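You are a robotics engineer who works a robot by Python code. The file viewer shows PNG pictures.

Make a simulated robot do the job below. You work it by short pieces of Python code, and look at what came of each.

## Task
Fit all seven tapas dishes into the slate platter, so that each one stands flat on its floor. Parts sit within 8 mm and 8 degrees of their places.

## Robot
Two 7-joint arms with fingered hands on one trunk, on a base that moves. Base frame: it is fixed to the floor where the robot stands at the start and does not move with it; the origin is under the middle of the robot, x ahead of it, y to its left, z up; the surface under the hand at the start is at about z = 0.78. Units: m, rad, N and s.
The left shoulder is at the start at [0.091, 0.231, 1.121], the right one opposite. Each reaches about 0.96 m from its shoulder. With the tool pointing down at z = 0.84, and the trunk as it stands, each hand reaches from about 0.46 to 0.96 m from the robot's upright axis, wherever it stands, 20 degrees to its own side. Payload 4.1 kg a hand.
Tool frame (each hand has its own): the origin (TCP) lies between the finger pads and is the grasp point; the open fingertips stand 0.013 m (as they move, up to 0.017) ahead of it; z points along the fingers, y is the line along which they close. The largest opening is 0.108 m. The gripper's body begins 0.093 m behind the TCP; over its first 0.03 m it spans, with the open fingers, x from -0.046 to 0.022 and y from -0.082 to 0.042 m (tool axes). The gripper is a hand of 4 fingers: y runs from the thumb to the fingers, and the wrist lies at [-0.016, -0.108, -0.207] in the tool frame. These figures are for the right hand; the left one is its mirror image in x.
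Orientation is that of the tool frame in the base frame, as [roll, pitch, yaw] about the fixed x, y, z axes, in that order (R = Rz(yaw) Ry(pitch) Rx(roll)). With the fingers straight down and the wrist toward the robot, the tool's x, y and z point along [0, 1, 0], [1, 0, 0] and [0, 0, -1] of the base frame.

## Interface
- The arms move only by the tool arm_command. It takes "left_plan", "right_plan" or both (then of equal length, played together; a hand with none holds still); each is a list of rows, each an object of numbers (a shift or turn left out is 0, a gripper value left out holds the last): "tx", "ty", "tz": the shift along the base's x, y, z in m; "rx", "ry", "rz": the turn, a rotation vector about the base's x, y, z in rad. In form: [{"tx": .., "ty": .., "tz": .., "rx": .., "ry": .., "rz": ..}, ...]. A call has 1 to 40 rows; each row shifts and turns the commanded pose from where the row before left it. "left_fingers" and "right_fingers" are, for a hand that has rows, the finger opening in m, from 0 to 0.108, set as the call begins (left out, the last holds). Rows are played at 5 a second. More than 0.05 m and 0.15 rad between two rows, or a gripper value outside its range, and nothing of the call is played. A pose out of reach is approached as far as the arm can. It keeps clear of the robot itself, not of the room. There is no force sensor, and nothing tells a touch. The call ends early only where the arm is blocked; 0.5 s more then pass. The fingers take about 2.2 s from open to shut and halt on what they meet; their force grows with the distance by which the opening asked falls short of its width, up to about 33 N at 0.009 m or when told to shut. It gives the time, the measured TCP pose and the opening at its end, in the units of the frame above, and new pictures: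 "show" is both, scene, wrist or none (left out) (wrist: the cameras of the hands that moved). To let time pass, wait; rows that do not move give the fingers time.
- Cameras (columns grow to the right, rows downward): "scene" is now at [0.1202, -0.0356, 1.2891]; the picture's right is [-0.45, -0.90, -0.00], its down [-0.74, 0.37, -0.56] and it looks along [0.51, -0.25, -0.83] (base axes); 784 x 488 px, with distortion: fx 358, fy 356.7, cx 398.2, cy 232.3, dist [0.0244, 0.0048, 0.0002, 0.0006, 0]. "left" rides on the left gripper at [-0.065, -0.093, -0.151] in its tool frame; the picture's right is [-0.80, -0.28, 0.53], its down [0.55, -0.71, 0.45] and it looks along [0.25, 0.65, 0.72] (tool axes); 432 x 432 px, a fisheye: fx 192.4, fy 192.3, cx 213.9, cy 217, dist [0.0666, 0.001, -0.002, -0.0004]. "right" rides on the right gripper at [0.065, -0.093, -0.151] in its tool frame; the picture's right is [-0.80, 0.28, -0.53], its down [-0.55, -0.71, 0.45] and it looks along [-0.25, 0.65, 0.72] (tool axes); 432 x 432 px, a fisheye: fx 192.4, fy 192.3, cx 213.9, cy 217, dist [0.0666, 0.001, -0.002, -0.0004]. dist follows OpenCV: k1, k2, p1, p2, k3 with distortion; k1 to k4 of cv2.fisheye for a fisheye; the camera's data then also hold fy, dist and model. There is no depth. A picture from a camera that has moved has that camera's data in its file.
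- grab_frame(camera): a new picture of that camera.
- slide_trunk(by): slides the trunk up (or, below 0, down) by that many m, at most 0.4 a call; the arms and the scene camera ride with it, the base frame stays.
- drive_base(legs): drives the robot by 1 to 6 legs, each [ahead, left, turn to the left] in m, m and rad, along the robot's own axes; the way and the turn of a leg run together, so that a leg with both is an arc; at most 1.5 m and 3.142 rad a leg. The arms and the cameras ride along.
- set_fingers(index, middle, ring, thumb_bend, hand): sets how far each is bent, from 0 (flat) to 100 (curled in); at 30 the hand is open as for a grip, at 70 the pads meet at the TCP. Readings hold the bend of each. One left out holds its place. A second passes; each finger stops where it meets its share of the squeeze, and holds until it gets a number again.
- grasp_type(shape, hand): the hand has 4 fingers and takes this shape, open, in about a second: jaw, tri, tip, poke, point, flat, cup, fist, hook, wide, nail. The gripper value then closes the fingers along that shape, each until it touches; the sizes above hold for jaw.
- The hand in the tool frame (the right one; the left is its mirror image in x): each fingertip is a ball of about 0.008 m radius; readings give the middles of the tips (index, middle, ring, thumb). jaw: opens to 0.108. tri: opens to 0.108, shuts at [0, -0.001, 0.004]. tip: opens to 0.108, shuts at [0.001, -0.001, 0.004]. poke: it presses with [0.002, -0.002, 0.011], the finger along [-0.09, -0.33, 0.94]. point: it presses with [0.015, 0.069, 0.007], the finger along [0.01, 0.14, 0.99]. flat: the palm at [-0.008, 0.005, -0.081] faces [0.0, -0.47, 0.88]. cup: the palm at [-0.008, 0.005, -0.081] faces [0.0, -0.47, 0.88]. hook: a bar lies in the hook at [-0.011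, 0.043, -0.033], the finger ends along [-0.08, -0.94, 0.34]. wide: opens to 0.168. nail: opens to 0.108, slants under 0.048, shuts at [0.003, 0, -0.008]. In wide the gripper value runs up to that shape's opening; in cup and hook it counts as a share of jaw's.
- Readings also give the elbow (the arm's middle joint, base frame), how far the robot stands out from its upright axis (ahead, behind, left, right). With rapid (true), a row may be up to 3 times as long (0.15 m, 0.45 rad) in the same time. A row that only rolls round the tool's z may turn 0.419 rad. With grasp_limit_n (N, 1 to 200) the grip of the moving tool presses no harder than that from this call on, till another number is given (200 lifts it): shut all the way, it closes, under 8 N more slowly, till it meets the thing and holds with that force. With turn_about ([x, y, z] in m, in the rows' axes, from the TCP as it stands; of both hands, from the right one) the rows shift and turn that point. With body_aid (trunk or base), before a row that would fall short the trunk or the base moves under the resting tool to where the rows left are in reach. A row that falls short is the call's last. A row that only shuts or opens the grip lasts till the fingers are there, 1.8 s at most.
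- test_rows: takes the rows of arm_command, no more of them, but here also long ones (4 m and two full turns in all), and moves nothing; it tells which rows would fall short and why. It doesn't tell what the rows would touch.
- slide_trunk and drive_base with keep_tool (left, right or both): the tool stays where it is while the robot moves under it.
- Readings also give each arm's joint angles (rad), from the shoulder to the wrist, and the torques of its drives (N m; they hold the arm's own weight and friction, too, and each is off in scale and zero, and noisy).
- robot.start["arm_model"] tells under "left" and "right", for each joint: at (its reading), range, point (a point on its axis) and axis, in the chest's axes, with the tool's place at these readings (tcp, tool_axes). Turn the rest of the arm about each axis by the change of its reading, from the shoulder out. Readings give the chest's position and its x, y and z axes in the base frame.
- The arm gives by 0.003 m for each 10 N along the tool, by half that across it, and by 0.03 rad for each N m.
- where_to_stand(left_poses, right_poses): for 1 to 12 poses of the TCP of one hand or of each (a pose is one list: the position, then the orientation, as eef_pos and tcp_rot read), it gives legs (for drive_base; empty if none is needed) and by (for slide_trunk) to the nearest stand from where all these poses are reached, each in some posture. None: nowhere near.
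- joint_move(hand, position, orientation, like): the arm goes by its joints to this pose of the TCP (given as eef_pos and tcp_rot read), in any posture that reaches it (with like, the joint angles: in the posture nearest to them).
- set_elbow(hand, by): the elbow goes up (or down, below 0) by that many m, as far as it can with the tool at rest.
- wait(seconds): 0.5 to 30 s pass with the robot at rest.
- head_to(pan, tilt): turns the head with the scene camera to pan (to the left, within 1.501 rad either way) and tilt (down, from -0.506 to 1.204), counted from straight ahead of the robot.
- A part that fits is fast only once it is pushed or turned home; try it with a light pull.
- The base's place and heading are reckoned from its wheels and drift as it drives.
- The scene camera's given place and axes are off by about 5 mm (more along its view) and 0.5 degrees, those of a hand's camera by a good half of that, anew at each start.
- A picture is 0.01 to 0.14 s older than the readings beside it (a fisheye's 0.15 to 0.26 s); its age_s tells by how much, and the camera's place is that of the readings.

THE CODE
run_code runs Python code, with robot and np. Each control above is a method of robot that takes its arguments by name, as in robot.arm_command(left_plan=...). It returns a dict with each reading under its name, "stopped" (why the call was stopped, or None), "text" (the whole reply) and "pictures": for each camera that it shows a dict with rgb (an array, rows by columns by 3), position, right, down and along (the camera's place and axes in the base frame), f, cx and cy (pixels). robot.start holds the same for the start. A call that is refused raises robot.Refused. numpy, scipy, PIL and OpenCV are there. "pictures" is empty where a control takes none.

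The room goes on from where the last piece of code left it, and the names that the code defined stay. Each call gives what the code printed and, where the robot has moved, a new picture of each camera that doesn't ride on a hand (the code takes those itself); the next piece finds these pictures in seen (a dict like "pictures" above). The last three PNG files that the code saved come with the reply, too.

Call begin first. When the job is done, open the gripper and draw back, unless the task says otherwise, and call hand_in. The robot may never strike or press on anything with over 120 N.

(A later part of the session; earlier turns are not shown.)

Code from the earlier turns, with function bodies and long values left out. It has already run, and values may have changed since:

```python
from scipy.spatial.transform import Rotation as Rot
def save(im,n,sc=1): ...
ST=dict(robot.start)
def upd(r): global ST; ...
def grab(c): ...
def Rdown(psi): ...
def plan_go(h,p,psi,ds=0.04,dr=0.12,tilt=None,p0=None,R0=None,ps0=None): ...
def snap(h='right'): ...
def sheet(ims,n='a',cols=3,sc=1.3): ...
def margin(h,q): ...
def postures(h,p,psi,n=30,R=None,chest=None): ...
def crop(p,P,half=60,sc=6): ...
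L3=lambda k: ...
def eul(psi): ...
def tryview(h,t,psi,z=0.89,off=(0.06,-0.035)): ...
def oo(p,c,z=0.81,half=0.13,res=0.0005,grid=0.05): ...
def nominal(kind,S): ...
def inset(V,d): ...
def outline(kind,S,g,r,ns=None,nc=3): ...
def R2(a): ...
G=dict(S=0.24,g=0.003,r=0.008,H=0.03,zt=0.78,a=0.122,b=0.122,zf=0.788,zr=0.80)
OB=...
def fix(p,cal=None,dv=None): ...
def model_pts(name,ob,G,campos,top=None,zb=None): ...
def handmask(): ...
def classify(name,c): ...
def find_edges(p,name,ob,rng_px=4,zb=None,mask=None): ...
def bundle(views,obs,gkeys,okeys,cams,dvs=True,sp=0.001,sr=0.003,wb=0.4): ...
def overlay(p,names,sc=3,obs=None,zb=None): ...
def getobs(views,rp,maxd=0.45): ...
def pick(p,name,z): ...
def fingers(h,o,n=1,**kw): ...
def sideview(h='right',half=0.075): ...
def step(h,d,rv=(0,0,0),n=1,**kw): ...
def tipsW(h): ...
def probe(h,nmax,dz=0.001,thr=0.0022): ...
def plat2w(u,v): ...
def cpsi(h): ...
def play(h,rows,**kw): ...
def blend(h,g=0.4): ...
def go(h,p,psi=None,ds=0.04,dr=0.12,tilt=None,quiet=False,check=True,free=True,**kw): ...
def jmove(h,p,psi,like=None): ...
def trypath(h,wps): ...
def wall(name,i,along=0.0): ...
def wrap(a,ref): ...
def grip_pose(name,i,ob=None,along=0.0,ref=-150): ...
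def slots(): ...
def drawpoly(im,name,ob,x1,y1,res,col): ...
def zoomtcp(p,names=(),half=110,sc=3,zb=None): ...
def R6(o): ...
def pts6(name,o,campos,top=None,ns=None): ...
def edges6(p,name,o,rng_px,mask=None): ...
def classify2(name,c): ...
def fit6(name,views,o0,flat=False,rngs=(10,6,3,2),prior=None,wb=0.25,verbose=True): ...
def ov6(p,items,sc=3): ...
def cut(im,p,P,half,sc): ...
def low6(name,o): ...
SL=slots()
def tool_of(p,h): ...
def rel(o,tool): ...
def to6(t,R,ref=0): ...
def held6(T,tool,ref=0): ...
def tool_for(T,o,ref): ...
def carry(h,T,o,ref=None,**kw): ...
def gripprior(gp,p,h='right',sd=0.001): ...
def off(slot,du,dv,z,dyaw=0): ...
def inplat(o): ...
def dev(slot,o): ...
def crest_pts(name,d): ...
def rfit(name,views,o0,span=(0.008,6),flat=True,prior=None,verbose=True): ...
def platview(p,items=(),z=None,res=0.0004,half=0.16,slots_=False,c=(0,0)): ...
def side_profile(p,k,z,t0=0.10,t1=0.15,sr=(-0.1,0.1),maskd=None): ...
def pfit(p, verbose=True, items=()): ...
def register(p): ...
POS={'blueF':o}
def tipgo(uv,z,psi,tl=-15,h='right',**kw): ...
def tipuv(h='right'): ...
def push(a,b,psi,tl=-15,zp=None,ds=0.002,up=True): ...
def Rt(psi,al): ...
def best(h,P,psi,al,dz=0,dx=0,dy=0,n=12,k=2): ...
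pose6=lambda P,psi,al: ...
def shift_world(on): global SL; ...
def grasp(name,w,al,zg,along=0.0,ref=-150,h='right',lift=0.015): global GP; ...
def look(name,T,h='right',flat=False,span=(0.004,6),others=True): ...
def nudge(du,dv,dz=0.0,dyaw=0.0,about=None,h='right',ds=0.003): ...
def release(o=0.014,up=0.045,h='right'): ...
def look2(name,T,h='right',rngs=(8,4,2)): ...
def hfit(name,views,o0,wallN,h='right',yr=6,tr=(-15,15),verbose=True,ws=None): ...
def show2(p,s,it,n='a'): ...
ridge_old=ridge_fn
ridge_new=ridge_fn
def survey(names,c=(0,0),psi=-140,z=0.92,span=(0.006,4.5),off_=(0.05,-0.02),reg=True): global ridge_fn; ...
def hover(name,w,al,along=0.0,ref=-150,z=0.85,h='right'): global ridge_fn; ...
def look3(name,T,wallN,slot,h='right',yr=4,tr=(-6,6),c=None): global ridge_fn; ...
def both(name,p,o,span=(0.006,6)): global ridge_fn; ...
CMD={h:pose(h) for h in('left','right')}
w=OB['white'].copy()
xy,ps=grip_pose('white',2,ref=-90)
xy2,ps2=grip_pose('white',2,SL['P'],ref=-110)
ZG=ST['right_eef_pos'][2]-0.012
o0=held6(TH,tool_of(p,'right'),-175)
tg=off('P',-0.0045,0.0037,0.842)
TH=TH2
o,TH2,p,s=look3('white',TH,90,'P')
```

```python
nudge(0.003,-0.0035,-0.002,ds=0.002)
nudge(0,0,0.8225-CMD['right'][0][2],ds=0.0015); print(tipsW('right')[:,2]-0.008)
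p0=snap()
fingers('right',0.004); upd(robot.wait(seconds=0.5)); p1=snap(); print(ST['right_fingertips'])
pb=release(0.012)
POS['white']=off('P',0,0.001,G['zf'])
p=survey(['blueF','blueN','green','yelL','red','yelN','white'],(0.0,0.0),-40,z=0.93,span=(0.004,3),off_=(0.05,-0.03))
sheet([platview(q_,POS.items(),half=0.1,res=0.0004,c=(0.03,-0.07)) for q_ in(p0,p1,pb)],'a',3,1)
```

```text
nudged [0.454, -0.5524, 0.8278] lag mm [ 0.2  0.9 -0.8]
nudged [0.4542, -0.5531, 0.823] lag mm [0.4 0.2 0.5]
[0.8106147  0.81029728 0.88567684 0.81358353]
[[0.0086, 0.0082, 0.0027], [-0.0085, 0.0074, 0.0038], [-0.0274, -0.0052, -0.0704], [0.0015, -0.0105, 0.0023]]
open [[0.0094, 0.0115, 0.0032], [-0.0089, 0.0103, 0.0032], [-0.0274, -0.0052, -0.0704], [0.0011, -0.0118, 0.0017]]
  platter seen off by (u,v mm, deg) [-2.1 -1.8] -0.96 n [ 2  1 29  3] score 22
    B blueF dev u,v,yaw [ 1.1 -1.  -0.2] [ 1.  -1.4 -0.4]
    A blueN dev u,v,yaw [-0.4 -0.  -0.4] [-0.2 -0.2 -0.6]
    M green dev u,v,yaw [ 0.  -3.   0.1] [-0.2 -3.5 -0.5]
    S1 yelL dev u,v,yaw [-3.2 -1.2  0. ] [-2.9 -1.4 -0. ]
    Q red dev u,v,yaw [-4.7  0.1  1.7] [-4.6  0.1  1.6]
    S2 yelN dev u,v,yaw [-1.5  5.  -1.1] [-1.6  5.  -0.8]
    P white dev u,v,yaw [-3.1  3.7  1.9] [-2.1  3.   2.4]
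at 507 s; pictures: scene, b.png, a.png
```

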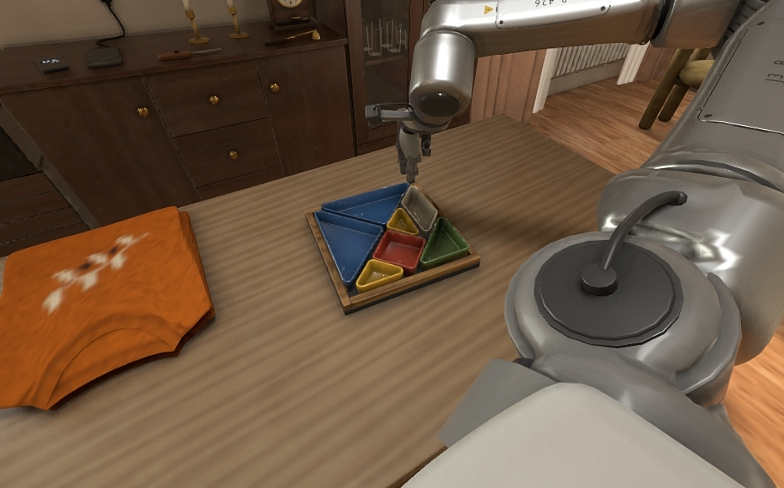

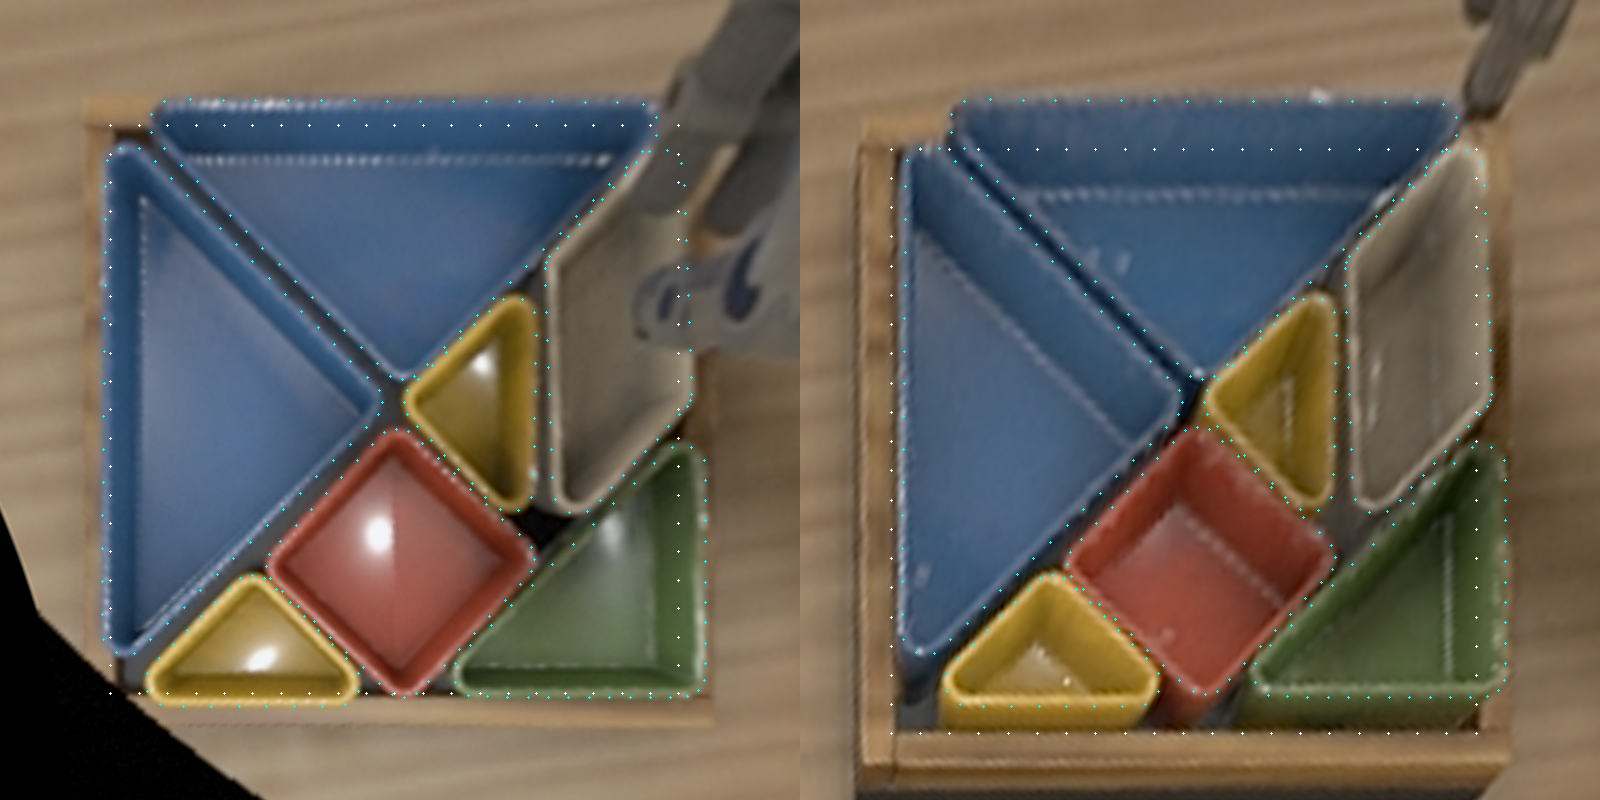

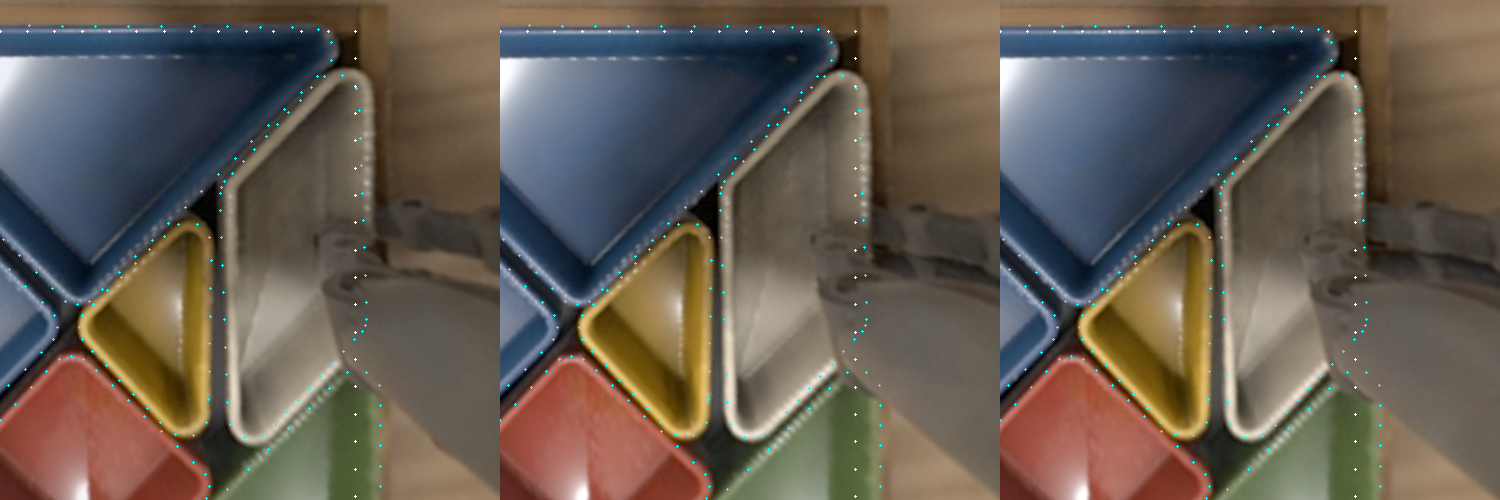

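```python
upd(robot.grasp_type(shape='poke',hand='right')); print(ST['right_fingertips'])
pp=push((0.024,-0.090),(0.028,-0.1075),-28,tl=-25,zp=0.8165)
pq=push((-0.002,-0.033),(-0.002,-0.0455),-28,tl=-25,zp=0.8165)
POS['white']=off('P',-0.001,0.0,G['zf']); POS['yelN']=off('S2',-0.001,0.001,G['zf'])
p=survey(['blueF','blueN','green','yelL','red','yelN','white'],(0.0,-0.03),-60,z=0.93,span=(0.004,3),off_=(0.06,-0.04))
```

```text
[[0.0029, 0.0043, 0.0043], [-0.0103, -0.0024, -0.0481], [-0.0273, -0.0082, -0.0573], [0.0068, -0.0025, -0.0435]]
NOT MOVED: right hand would fall short: row 1 (row 1: joint 3, 5 at its end (1 is at the shoulder); short by 0.036 m and 0.0 rad; another posture of the arm reaches the last pose; with body_aid the robot looks for a place from which the rows are in reach)
Traceback (most recent call last):
  File "code78", line 3, in <module>
    pp=push((0.024,-0.090),(0.028,-0.1075),-28,tl=-25,zp=0.8165)
  File "code33", line 10, in push
    tipgo(a,zp+0.035,psi,tl); tipgo(a,zp,psi,tl,ds=0.008); print('start',tipuv())
                              ~~~~~^^^^^^^^^^^^^^^^^^^^^^
  File "code33", line 5, in tipgo
    return go(h,P,psi,tilt=(np.radians(tl),0,0),quiet=True,**kw)
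  File "code19", line 25, in go
    print('NOT MOVED:',t.split('\n')[0]); raise RuntimeError('unreachable')
                                          ^^^^^^^^^^^^^^^^^^^^^^^^^^^^^^^^^
RuntimeError: unreachable
at 513 s; pictures: scene
```

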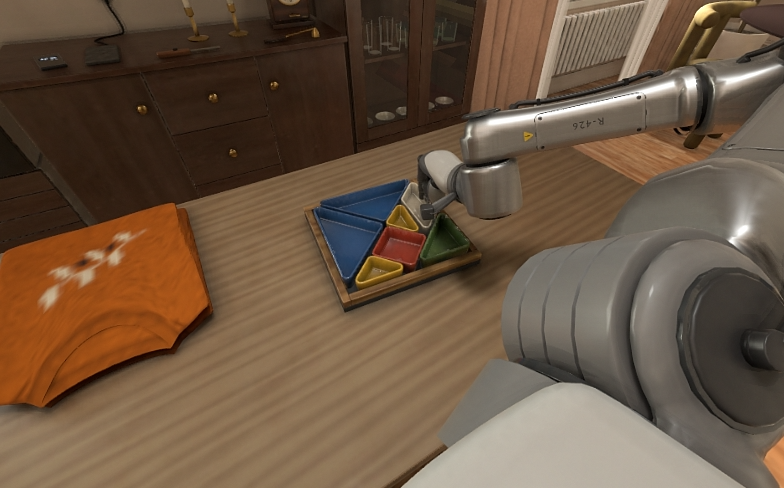

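```python
print(ST['right_joint angles'],ST['right_elbow'],tipuv())
go('right',np.array(ST['right_eef_pos'])+[0.03,0,0.07],-60)
print(ST['right_joint angles'])
def tiptest(seq,psi,tl):
    p,R=CMD['right']; ps=cpsi('right'); rows=[]
    Rr=Rt(psi,tl)
    for uv,z in seq:
        P=np.r_[plat2w(*uv),z]-Rr@np.array([0.0019,0.0054,0.0053])
        rr,R=plan_go('right',P,psi,0.1,0.3,(np.radians(tl),0,0),p0=p,R0=R,ps0=ps); rows+=rr; p=P; ps=psi
    print(psi,tl,robot.test_rows(right_plan=rows)['text'].split('\n')[0][:150])
for psi,tl in [(-45,-12),(-60,-20),(-180,-15),(-200,-15),(-200,-25)]:
    tiptest([((0.024,-0.09),0.87),((0.024,-0.09),0.816),((0.028,-0.108),0.816),((0,-0.035),0.85),((0,-0.045),0.816),((-0.04,0),0.85),((-0.02,0),0.816)],psi,tl)
```

```text
[2.206, 2.131, -2.56, 2.37, -2.882, 0.991, -1.499] [0.0289, -0.6095, 1.1598] (array([ 20.2, -90.4]), np.float64(0.8525))
right at [0.4813, -0.5253, 0.9251] psi -59.8 err mm [ 0.2  0.6 -0.7] deg [-0.2  0.1 -0.2] q [ 2.03  1.82 -2.1   2.   -1.96  1.35 -1.51]
[2.032, 1.815, -2.1, 1.998, -1.965, 1.347, -1.513]
-45 -12 every row is in reach
-60 -20 every row is in reach
-180 -15 every row is in reach
-200 -15 every row is in reach
-200 -25 right hand would fall short: row 10, 11, 12 (row 10: joint 3, 6 at its end (1 is at the shoulder); short by 0.005 m and 0.244 rad; another posture of
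at 515 s; pictures: scene
```

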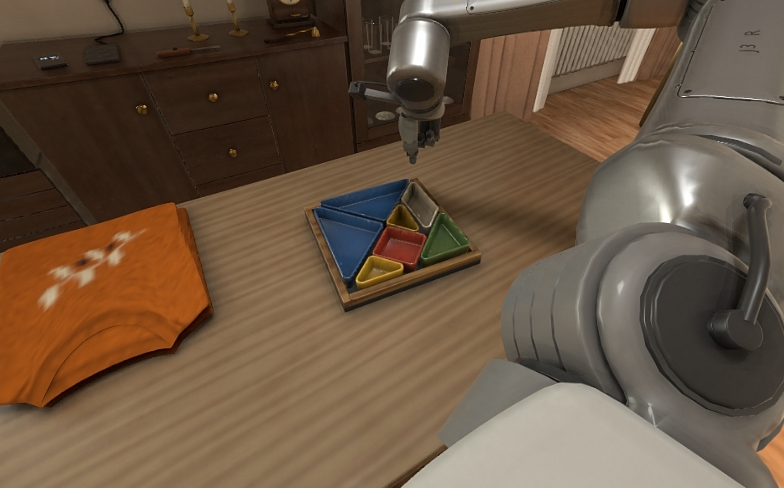

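```python
print(POS); print(SL); print(OB['plat'])
r=robot.grab_frame(camera='scene')
print(r['text'][:1500])
```

```text
{'blueF': array([  0.54593501,  -0.46557266, 156.83168569,   0.7948    ,
         0.        ,   0.        ]), 'blueN': array([   0.50221946,   -0.35857579, -113.36494091,    0.7948    ,
          0.        ,    0.        ]), 'green': array([   0.36450165,   -0.47865635, -158.0609324 ,    0.7948    ,
          0.        ,    0.        ]), 'yelL': array([  0.39865798,  -0.33812106, -22.86061302,   0.7948    ,
         0.        ,   0.        ]), 'red': array([ 0.41135831, -0.40745861, 23.77280477,  0.7958    ,  0.        ,
        0.        ]), 'yelN': array([ 0.45616863, -0.46470785, 66.14832087,  0.7948    ,  0.        ,
        0.        ]), 'white': array([   0.4628129 ,   -0.5238485 , -200.70547399,    0.7948    ,
          0.        ,    0.        ])}
{'A': [np.float64(0.5025335675901553), np.float64(-0.35860830289240214), np.float64(-112.85415641840822)], 'B': [np.float64(0.5454488977647939), np.float64(-0.4640539023074643), np.float64(157.14584358159178)], 'S1': [np.float64(0.4019917029415394), np.float64(-0.33807200081585), np.float64(-22.85415641840823)], 'Q': [np.float64(0.41563308437380575), np.float64(-0.4093399167220937), np.float64(22.14584358159177)], 'S2': [np.float64(0.45563586565983766), np.float64(-0.4698790000846777), np.float64(67.14584358159178)], 'P': [np.float64(0.4639128308202742), np.float64(-0.5279662160640386), np.float64(-202.85415641840822)], 'M': [np.float64(0.3658228335548814), np.float64(-0.4757040978618911), np.float64(-157.85415641840822)]}
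[  0.47126843  -0.43278877 -22.85415642]
taken
at 515 s; pictures: none, as the robot has not moved
```

```python
psi,tl=-200,-15
tipgo((0.024,-0.090),0.90,psi,tl)
print(tipuv(), ST['right_joint angles'])
p=snap()
s=grab('scene')
save(np.hstack([platview(p,POS.items()),platview(s,POS.items())]),'b')
save(p['rgb'],'a')
```

```text
(array([ 30.1, -90. ]), np.float64(0.9007)) [1.66, 1.314, -2.271, 1.051, -0.747, 2.014, 0.11]
at 521 s; pictures: scene, b.png, a.png
```

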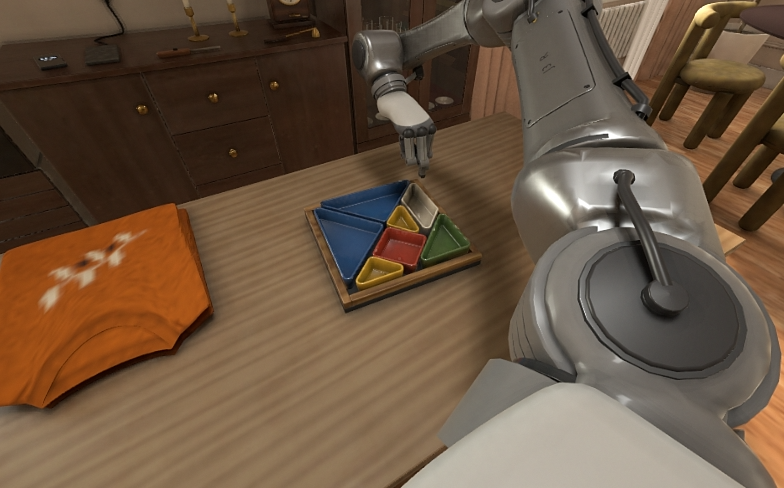

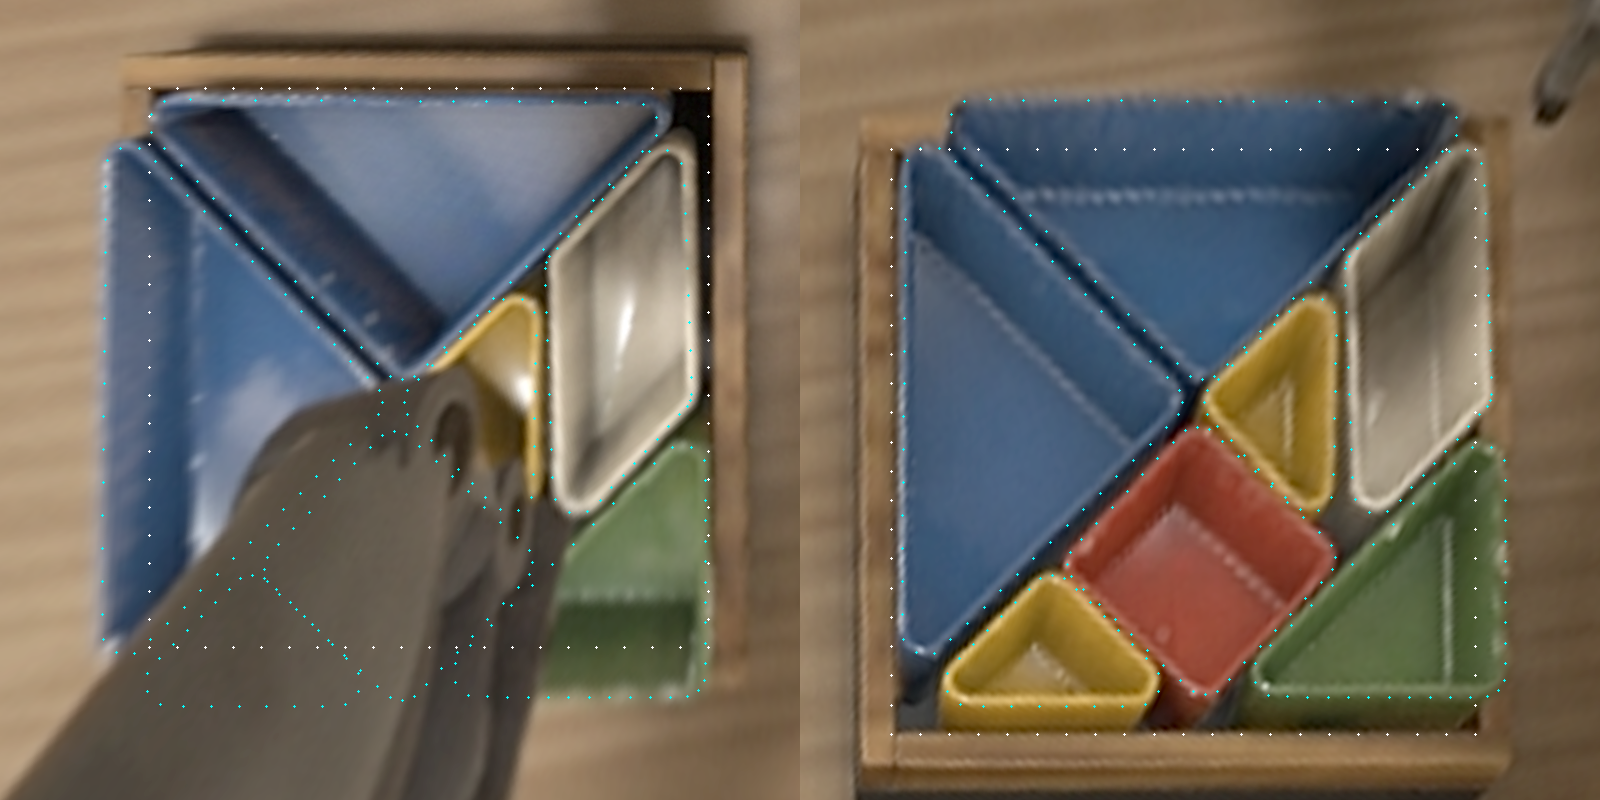

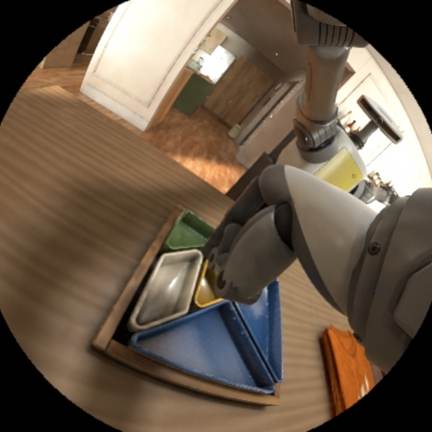

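```python
def tipgo(uv,z,psi,tl=-15,h='right',**kw):
    R=Rdown(np.radians(psi))@Rot.from_rotvec([np.radians(tl),0,0]).as_matrix()
    P=np.r_[plat2w(*uv),z]-R@TIP
    return go(h,P,psi,tilt=(np.radians(tl),0,0),quiet=True,**kw)
TIP=np.array(ST['right_fingertips'][0])
tipgo((0.024,-0.090),0.845,psi,tl,ds=0.015)
print(tipuv(),ST['right_fingertips'][0],ST['right_bend'])
p=snap(); s=grab('scene')
save(np.hstack([platview(p,POS.items()),platview(s,POS.items())]),'b')
```

```text
(array([ 24.3, -88.1]), np.float64(0.8452)) [0.0022, 0.0015, 0.0028] [71.0, 93.0, 95.0, 100.0]
at 523 s; pictures: scene, b.png
```

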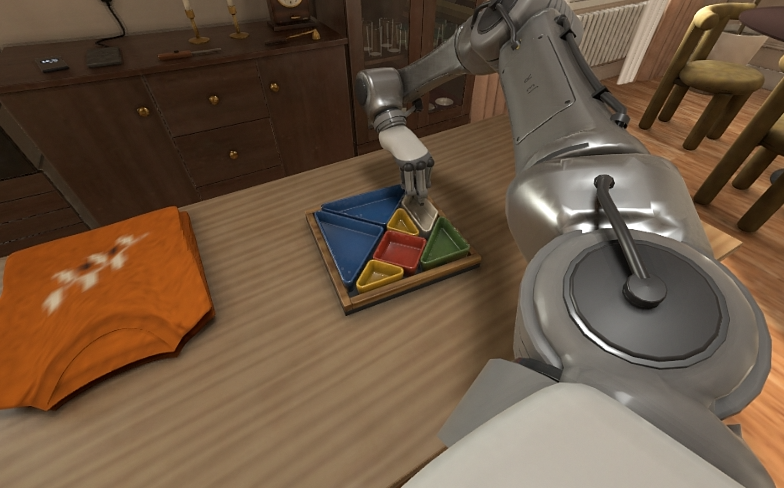

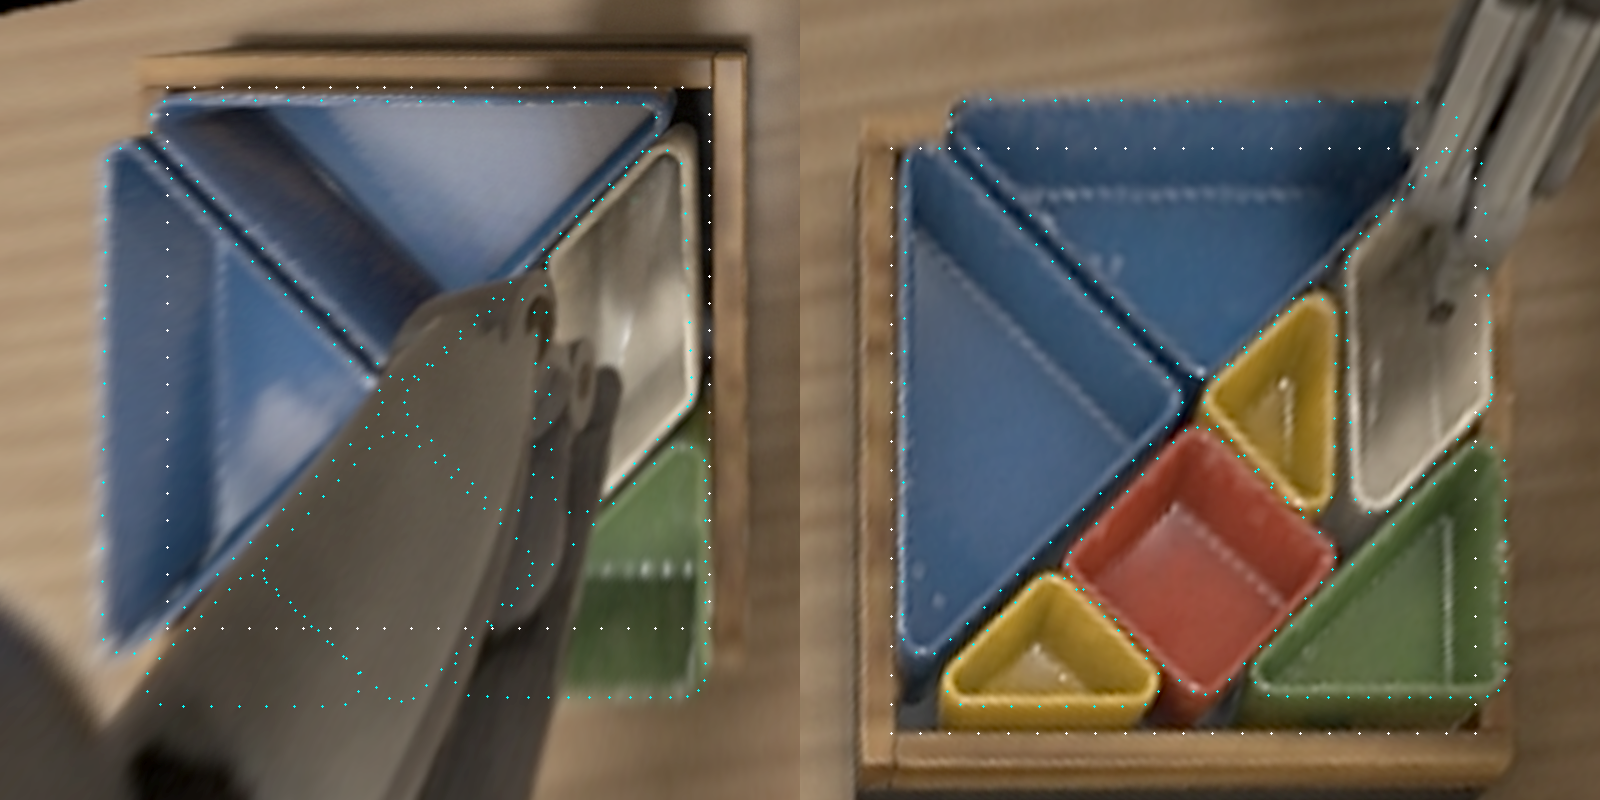

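```python
zp=0.8165
tipgo((0.024,-0.090),zp,psi,tl,ds=0.008); print(tipuv())
p0=snap()
tipgo((0.026,-0.101),zp,psi,tl,ds=0.003,free=False); print(tipuv(),ST['right_fingertips'][0])
tipgo((0.027,-0.1065),zp,psi,tl,ds=0.0015,free=False); print(tipuv(),ST['right_fingertips'][0])
p=snap(); s=grab('scene')
save(np.hstack([platview(p,POS.items()),platview(s,POS.items())]),'b')
```

```text
(array([ 23.9, -90.6]), np.float64(0.8172))
(array([  25.3, -100.6]), np.float64(0.8171)) [0.0022, 0.0015, 0.0028]
(array([  26.8, -107.6]), np.float64(0.8162)) [0.0022, 0.0015, 0.0028]
at 527 s; pictures: scene, b.png
```

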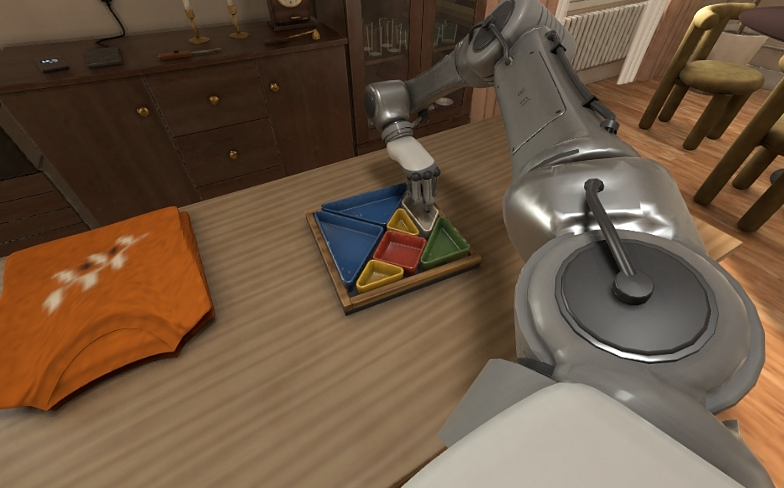

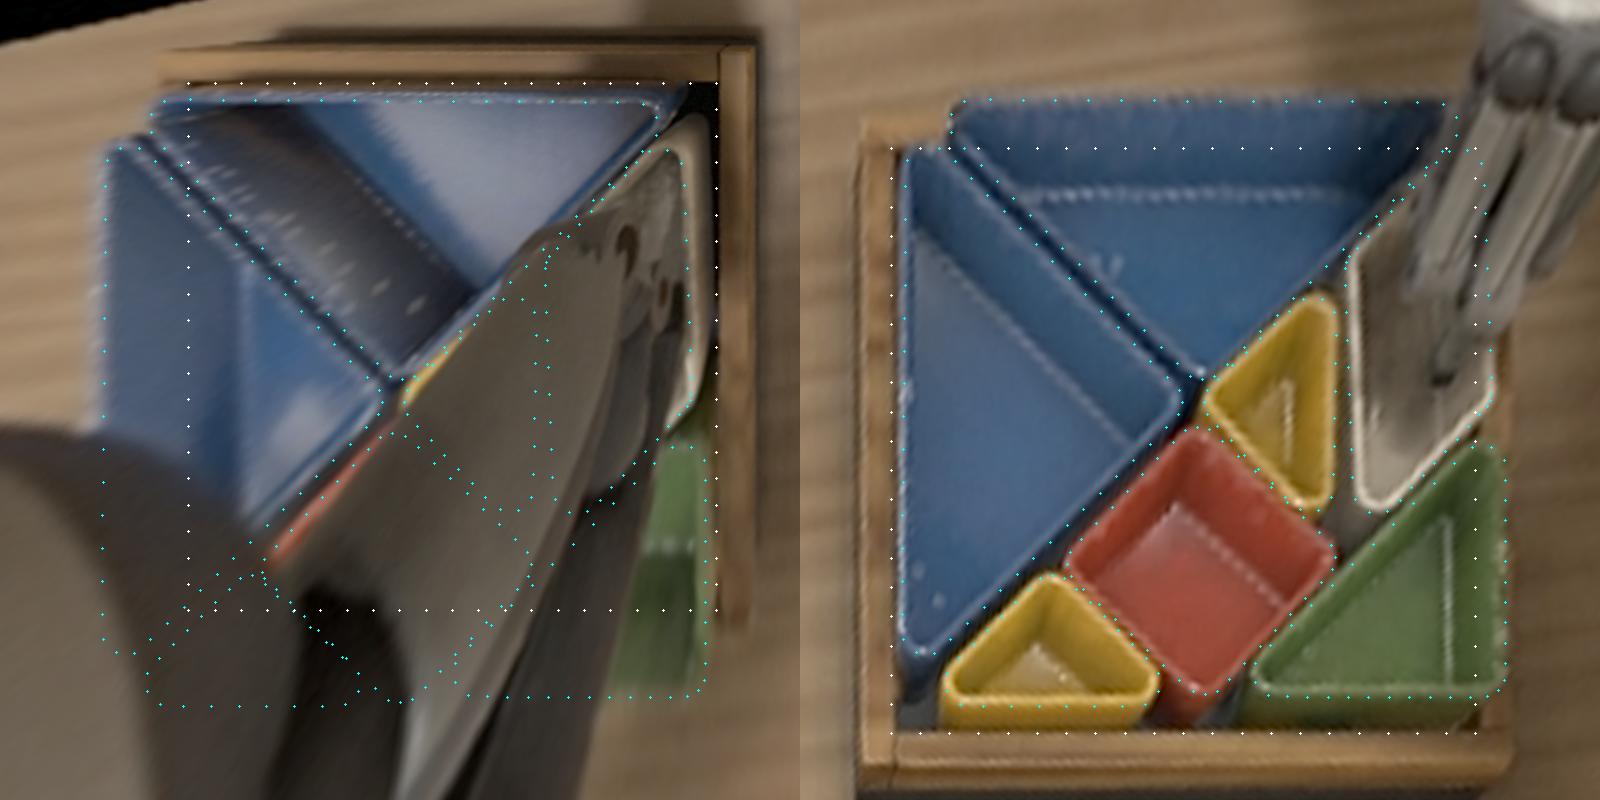

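```python
tipgo((0.027,-0.1088),zp,psi,tl,ds=0.0012,free=False); print(tipuv(),ST['right_fingertips'][0])
p=snap(); s=grab('scene')
save(np.hstack([platview(p,POS.items()),platview(s,POS.items())]),'b')
```

```text
(array([  29.2, -109.3]), np.float64(0.8163)) [0.0022, -0.0004, 0.0032]
at 528 s; pictures: scene, b.png
```

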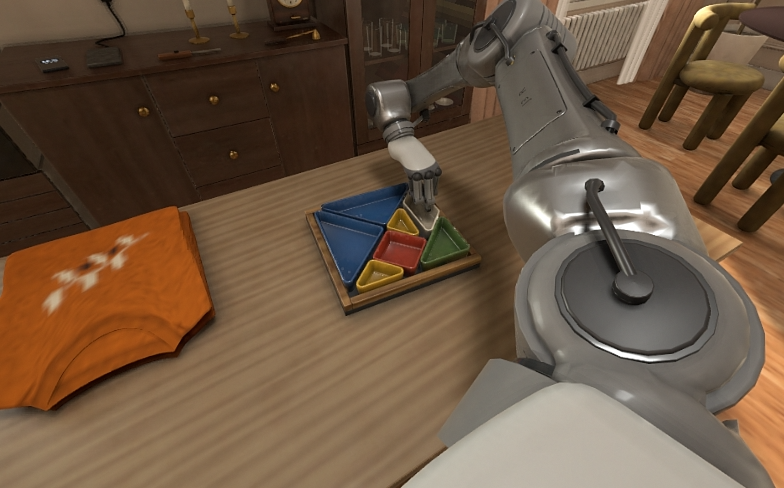

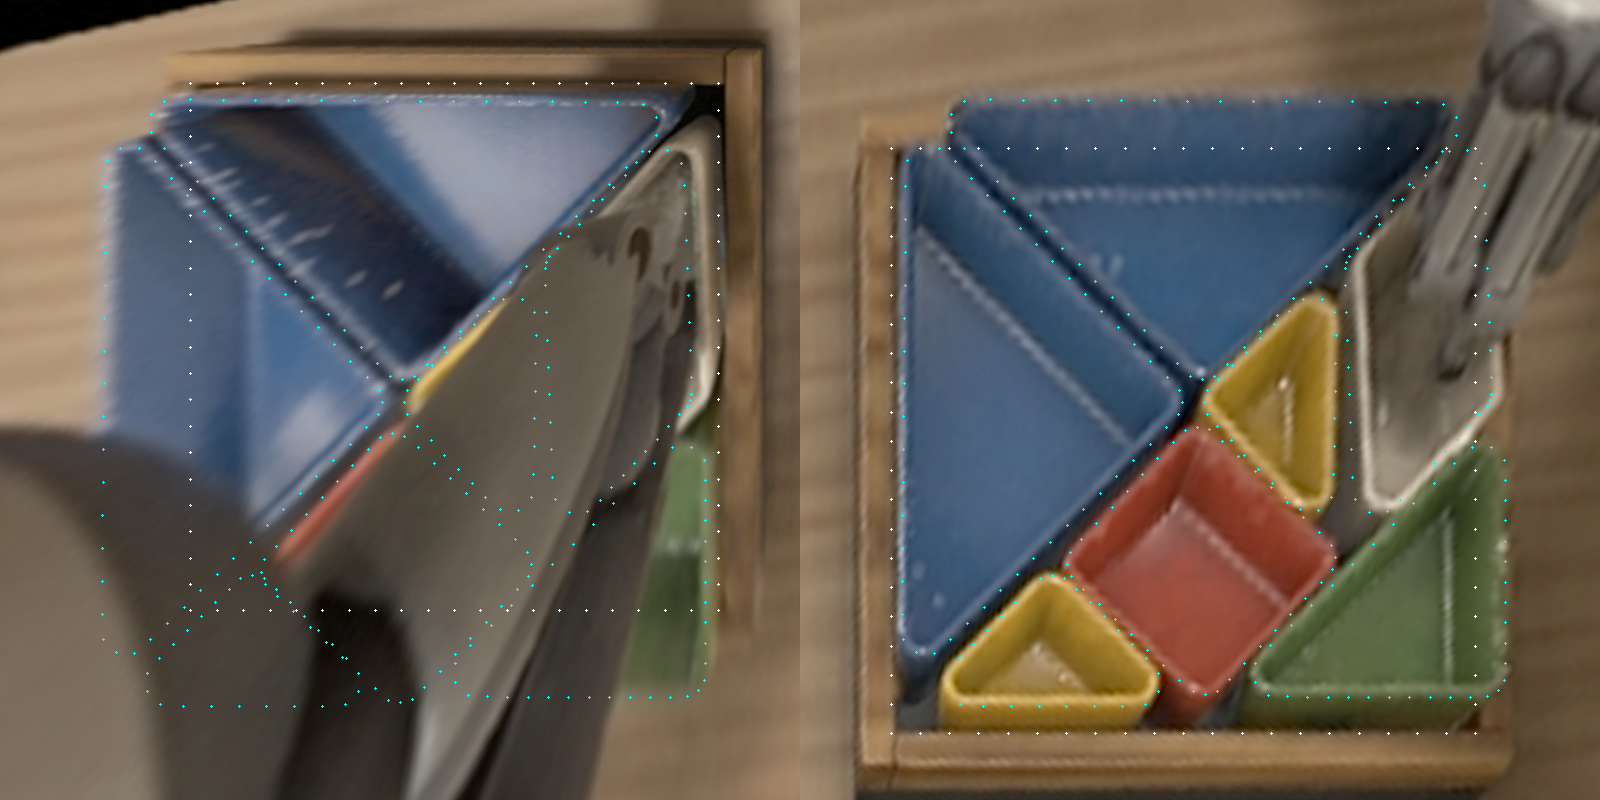

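```python
tipgo((0.026,-0.098),zp,psi,tl,ds=0.003,free=False)
tipgo((0.026,-0.096),zp+0.035,psi,tl,ds=0.01)
TIP=np.array([0.0022,0.0005,0.003])
tipgo((-0.001,-0.034),zp+0.035,psi,tl,ds=0.02); print(tipuv())
s0=grab('scene')
tipgo((-0.001,-0.034),zp,psi,tl,ds=0.008); print(tipuv())
tipgo((-0.001,-0.0455),zp,psi,tl,ds=0.002,free=False); print(tipuv(),ST['right_fingertips'][0])
s=grab('scene')
save(np.hstack([platview(s0,POS.items()),platview(s,POS.items())]),'b')
```

```text
(array([  0.6, -35. ]), np.float64(0.8524))
(array([  0.4, -35.5]), np.float64(0.8165))
(array([ -1.2, -47.6]), np.float64(0.8151)) [0.0037, 0.0001, 0.003]
at 535 s; pictures: scene, b.png
```

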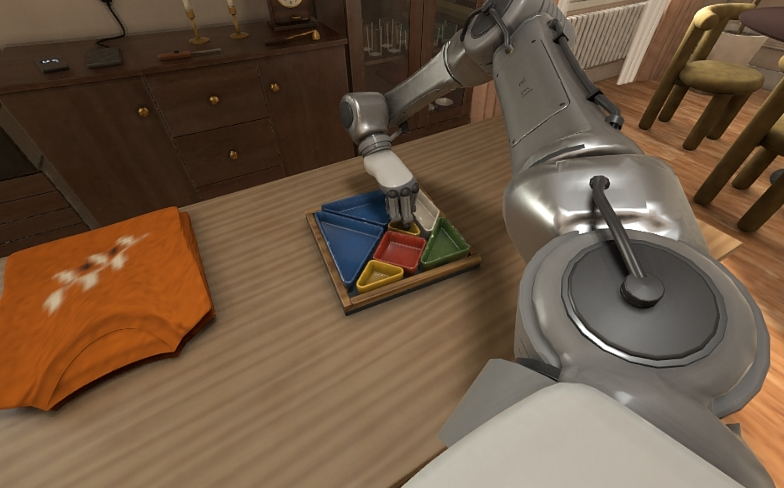

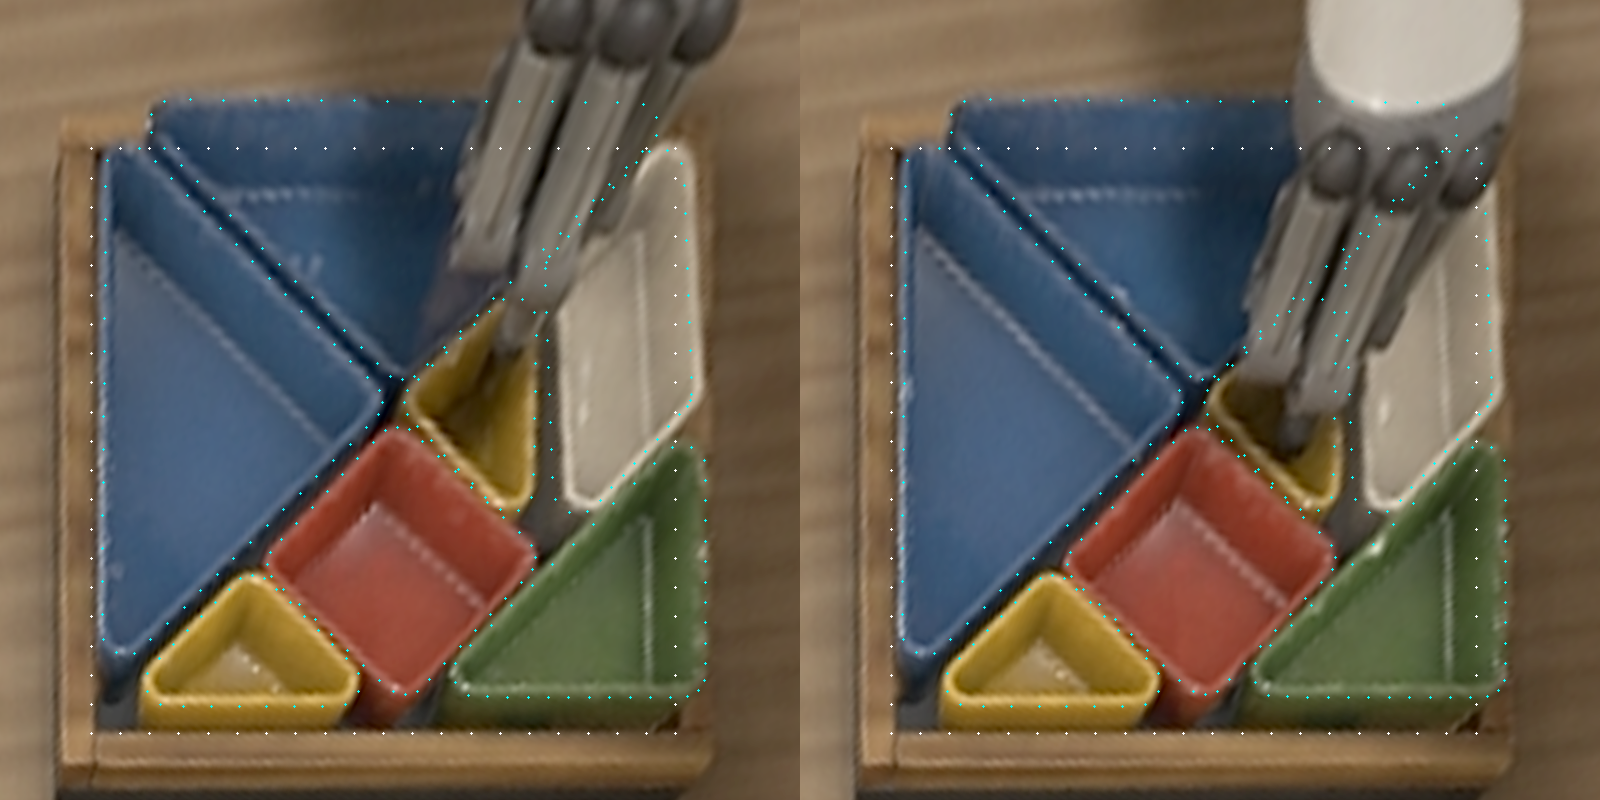

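```python
tipgo((-0.001,-0.0483),zp,psi,tl,ds=0.0014,free=False); print(tipuv(),ST['right_fingertips'][0])
s=grab('scene')
save(np.hstack([platview(s0,POS.items()),platview(s,POS.items())]),'b')
```

```text
(array([ -2.4, -49.3]), np.float64(0.8163)) [0.0037, 0.0001, 0.003]
at 535 s; pictures: scene, b.png
```

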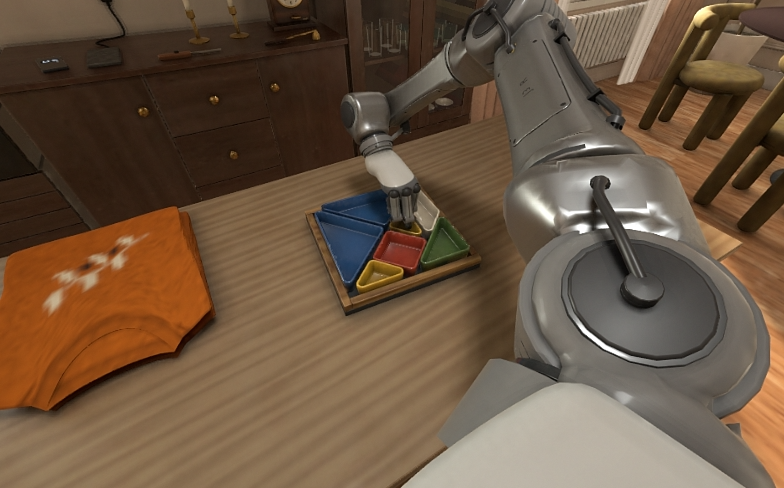

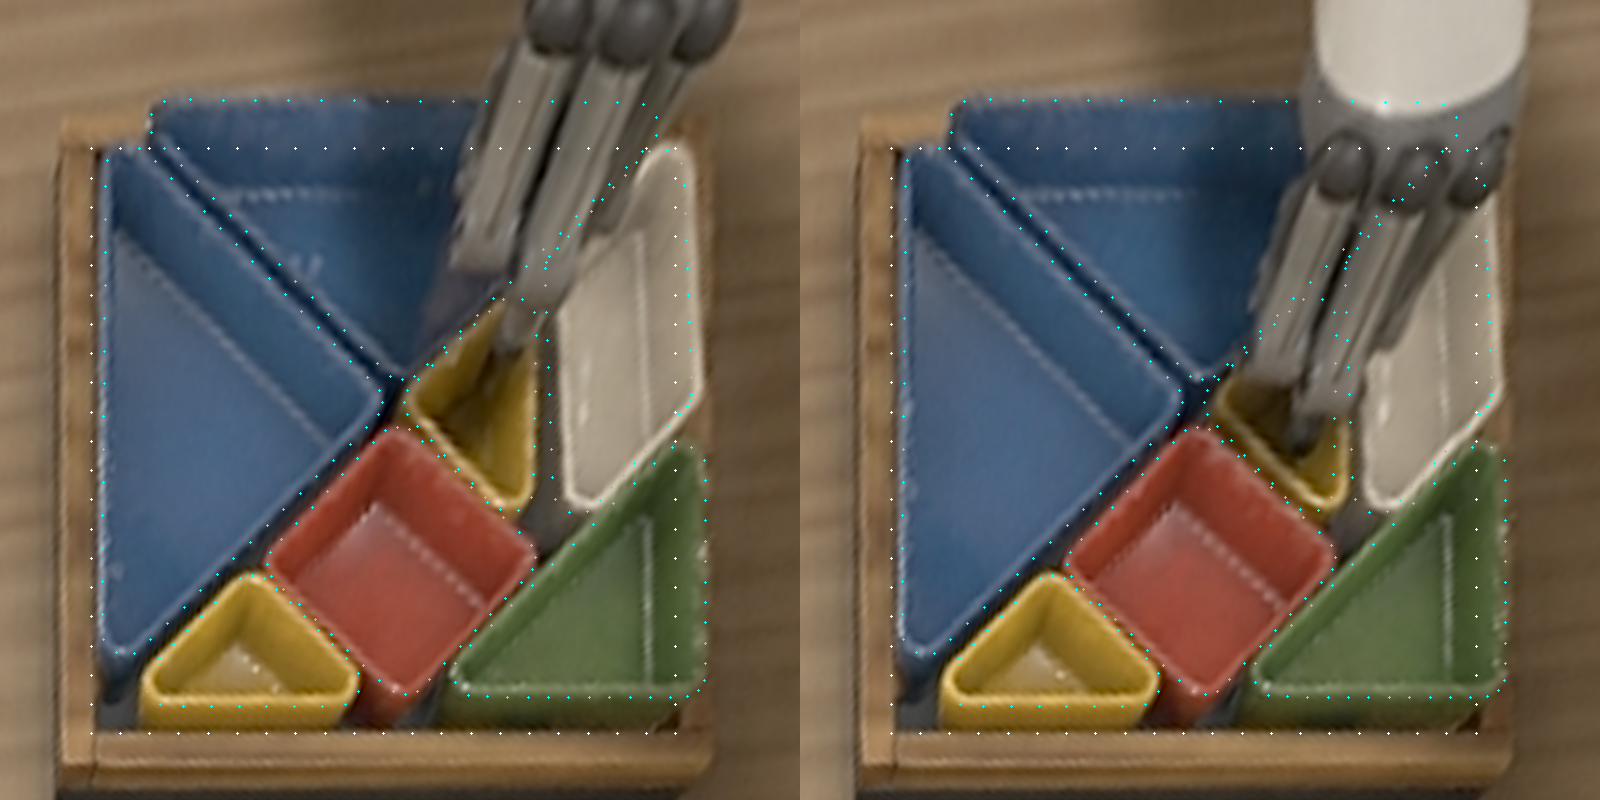

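```python
tipgo((-0.001,-0.040),zp,psi,tl,ds=0.003,free=False)
tipgo((-0.001,-0.039),zp+0.035,psi,tl,ds=0.01)
tipgo((-0.048,0.001),zp+0.035,psi,tl,ds=0.02); print(tipuv())
s0=grab('scene')
tipgo((-0.048,0.001),zp,psi,tl,ds=0.008); print(tipuv())
tipgo((-0.032,0.001),zp,psi,tl,ds=0.004,free=False); print(tipuv(),ST['right_fingertips'][0])
tipgo((-0.025,0.001),zp,psi,tl,ds=0.002,free=False); print(tipuv(),ST['right_fingertips'][0])
s=grab('scene')
save(np.hstack([platview(s0,POS.items()),platview(s,POS.items())]),'b')
```

```text
(array([-49.6,  -0.4]), np.float64(0.8517))
(array([-49.1,   1.7]), np.float64(0.8158))
(array([-31.9,  -0.4]), np.float64(0.8157)) [0.0025, 0.0001, 0.0031]
(array([-24.1,   0. ]), np.float64(0.8155)) [0.0025, 0.0001, 0.0031]
at 543 s; pictures: scene, b.png
```

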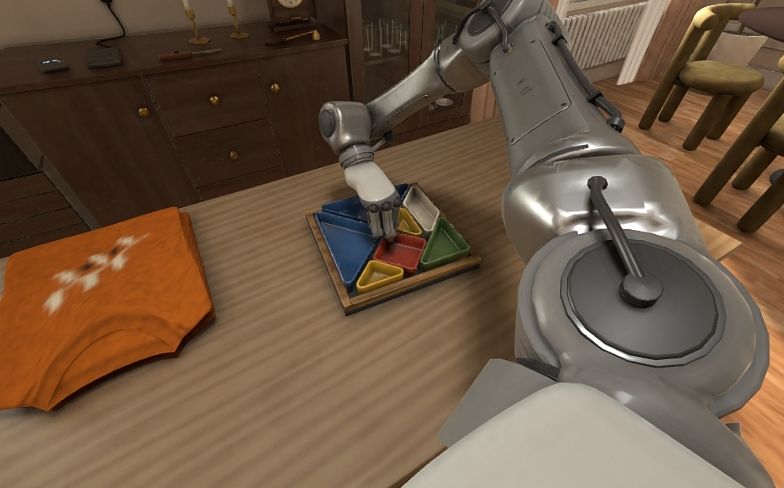

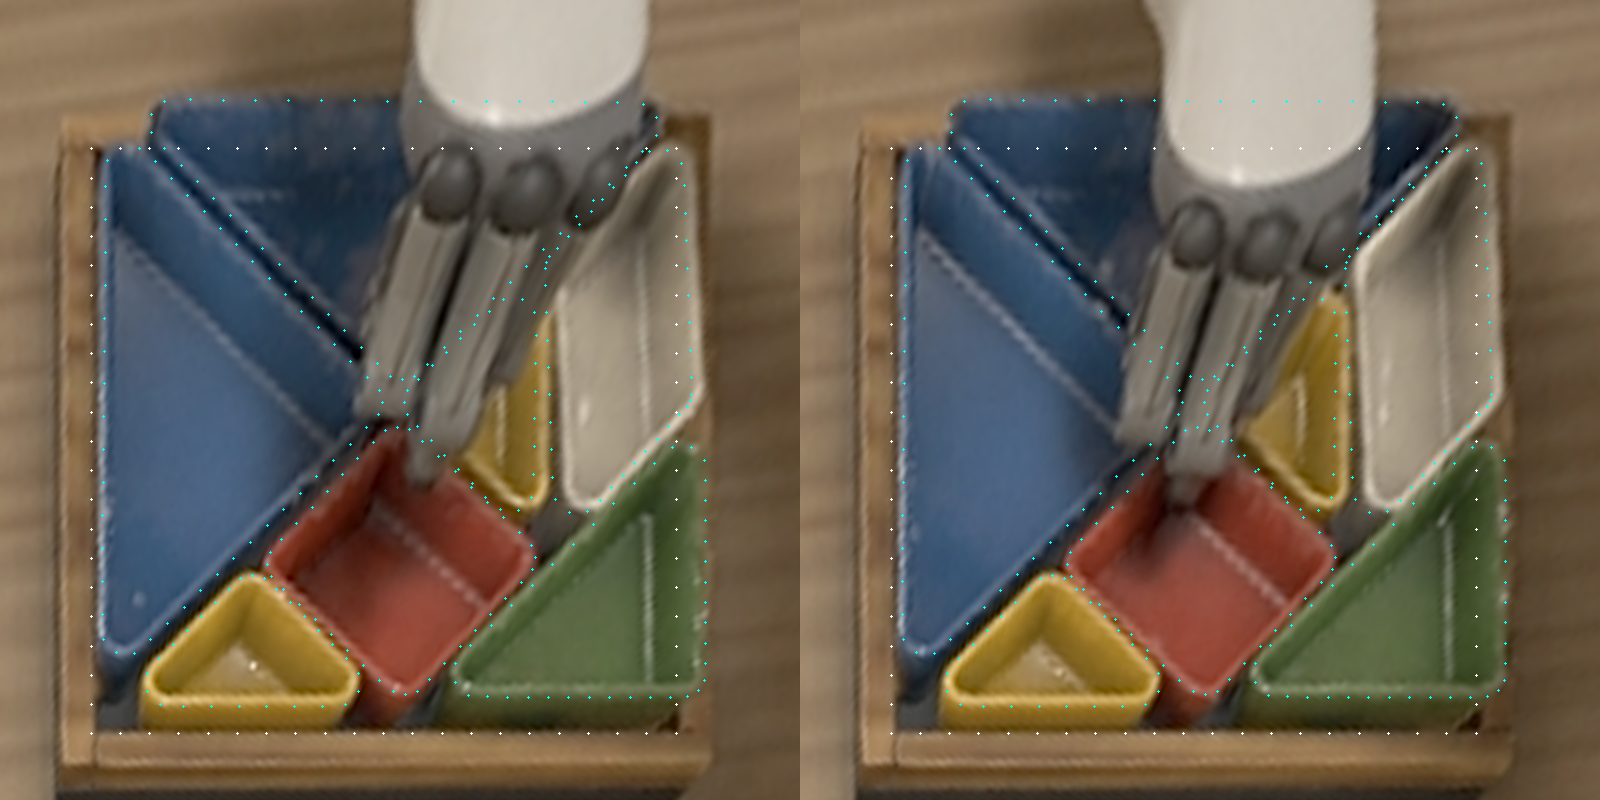

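```python
tipgo((-0.0208,0.001),zp,psi,tl,ds=0.0014,free=False); print(tipuv(),ST['right_fingertips'][0])
s=grab('scene')
save(np.hstack([platview(s0,POS.items()),platview(s,POS.items())]),'b')
```

```text
(array([-20.9,   0.9]), np.float64(0.8157)) [0.0021, 0.0014, 0.0041]
at 544 s; pictures: scene, b.png
```

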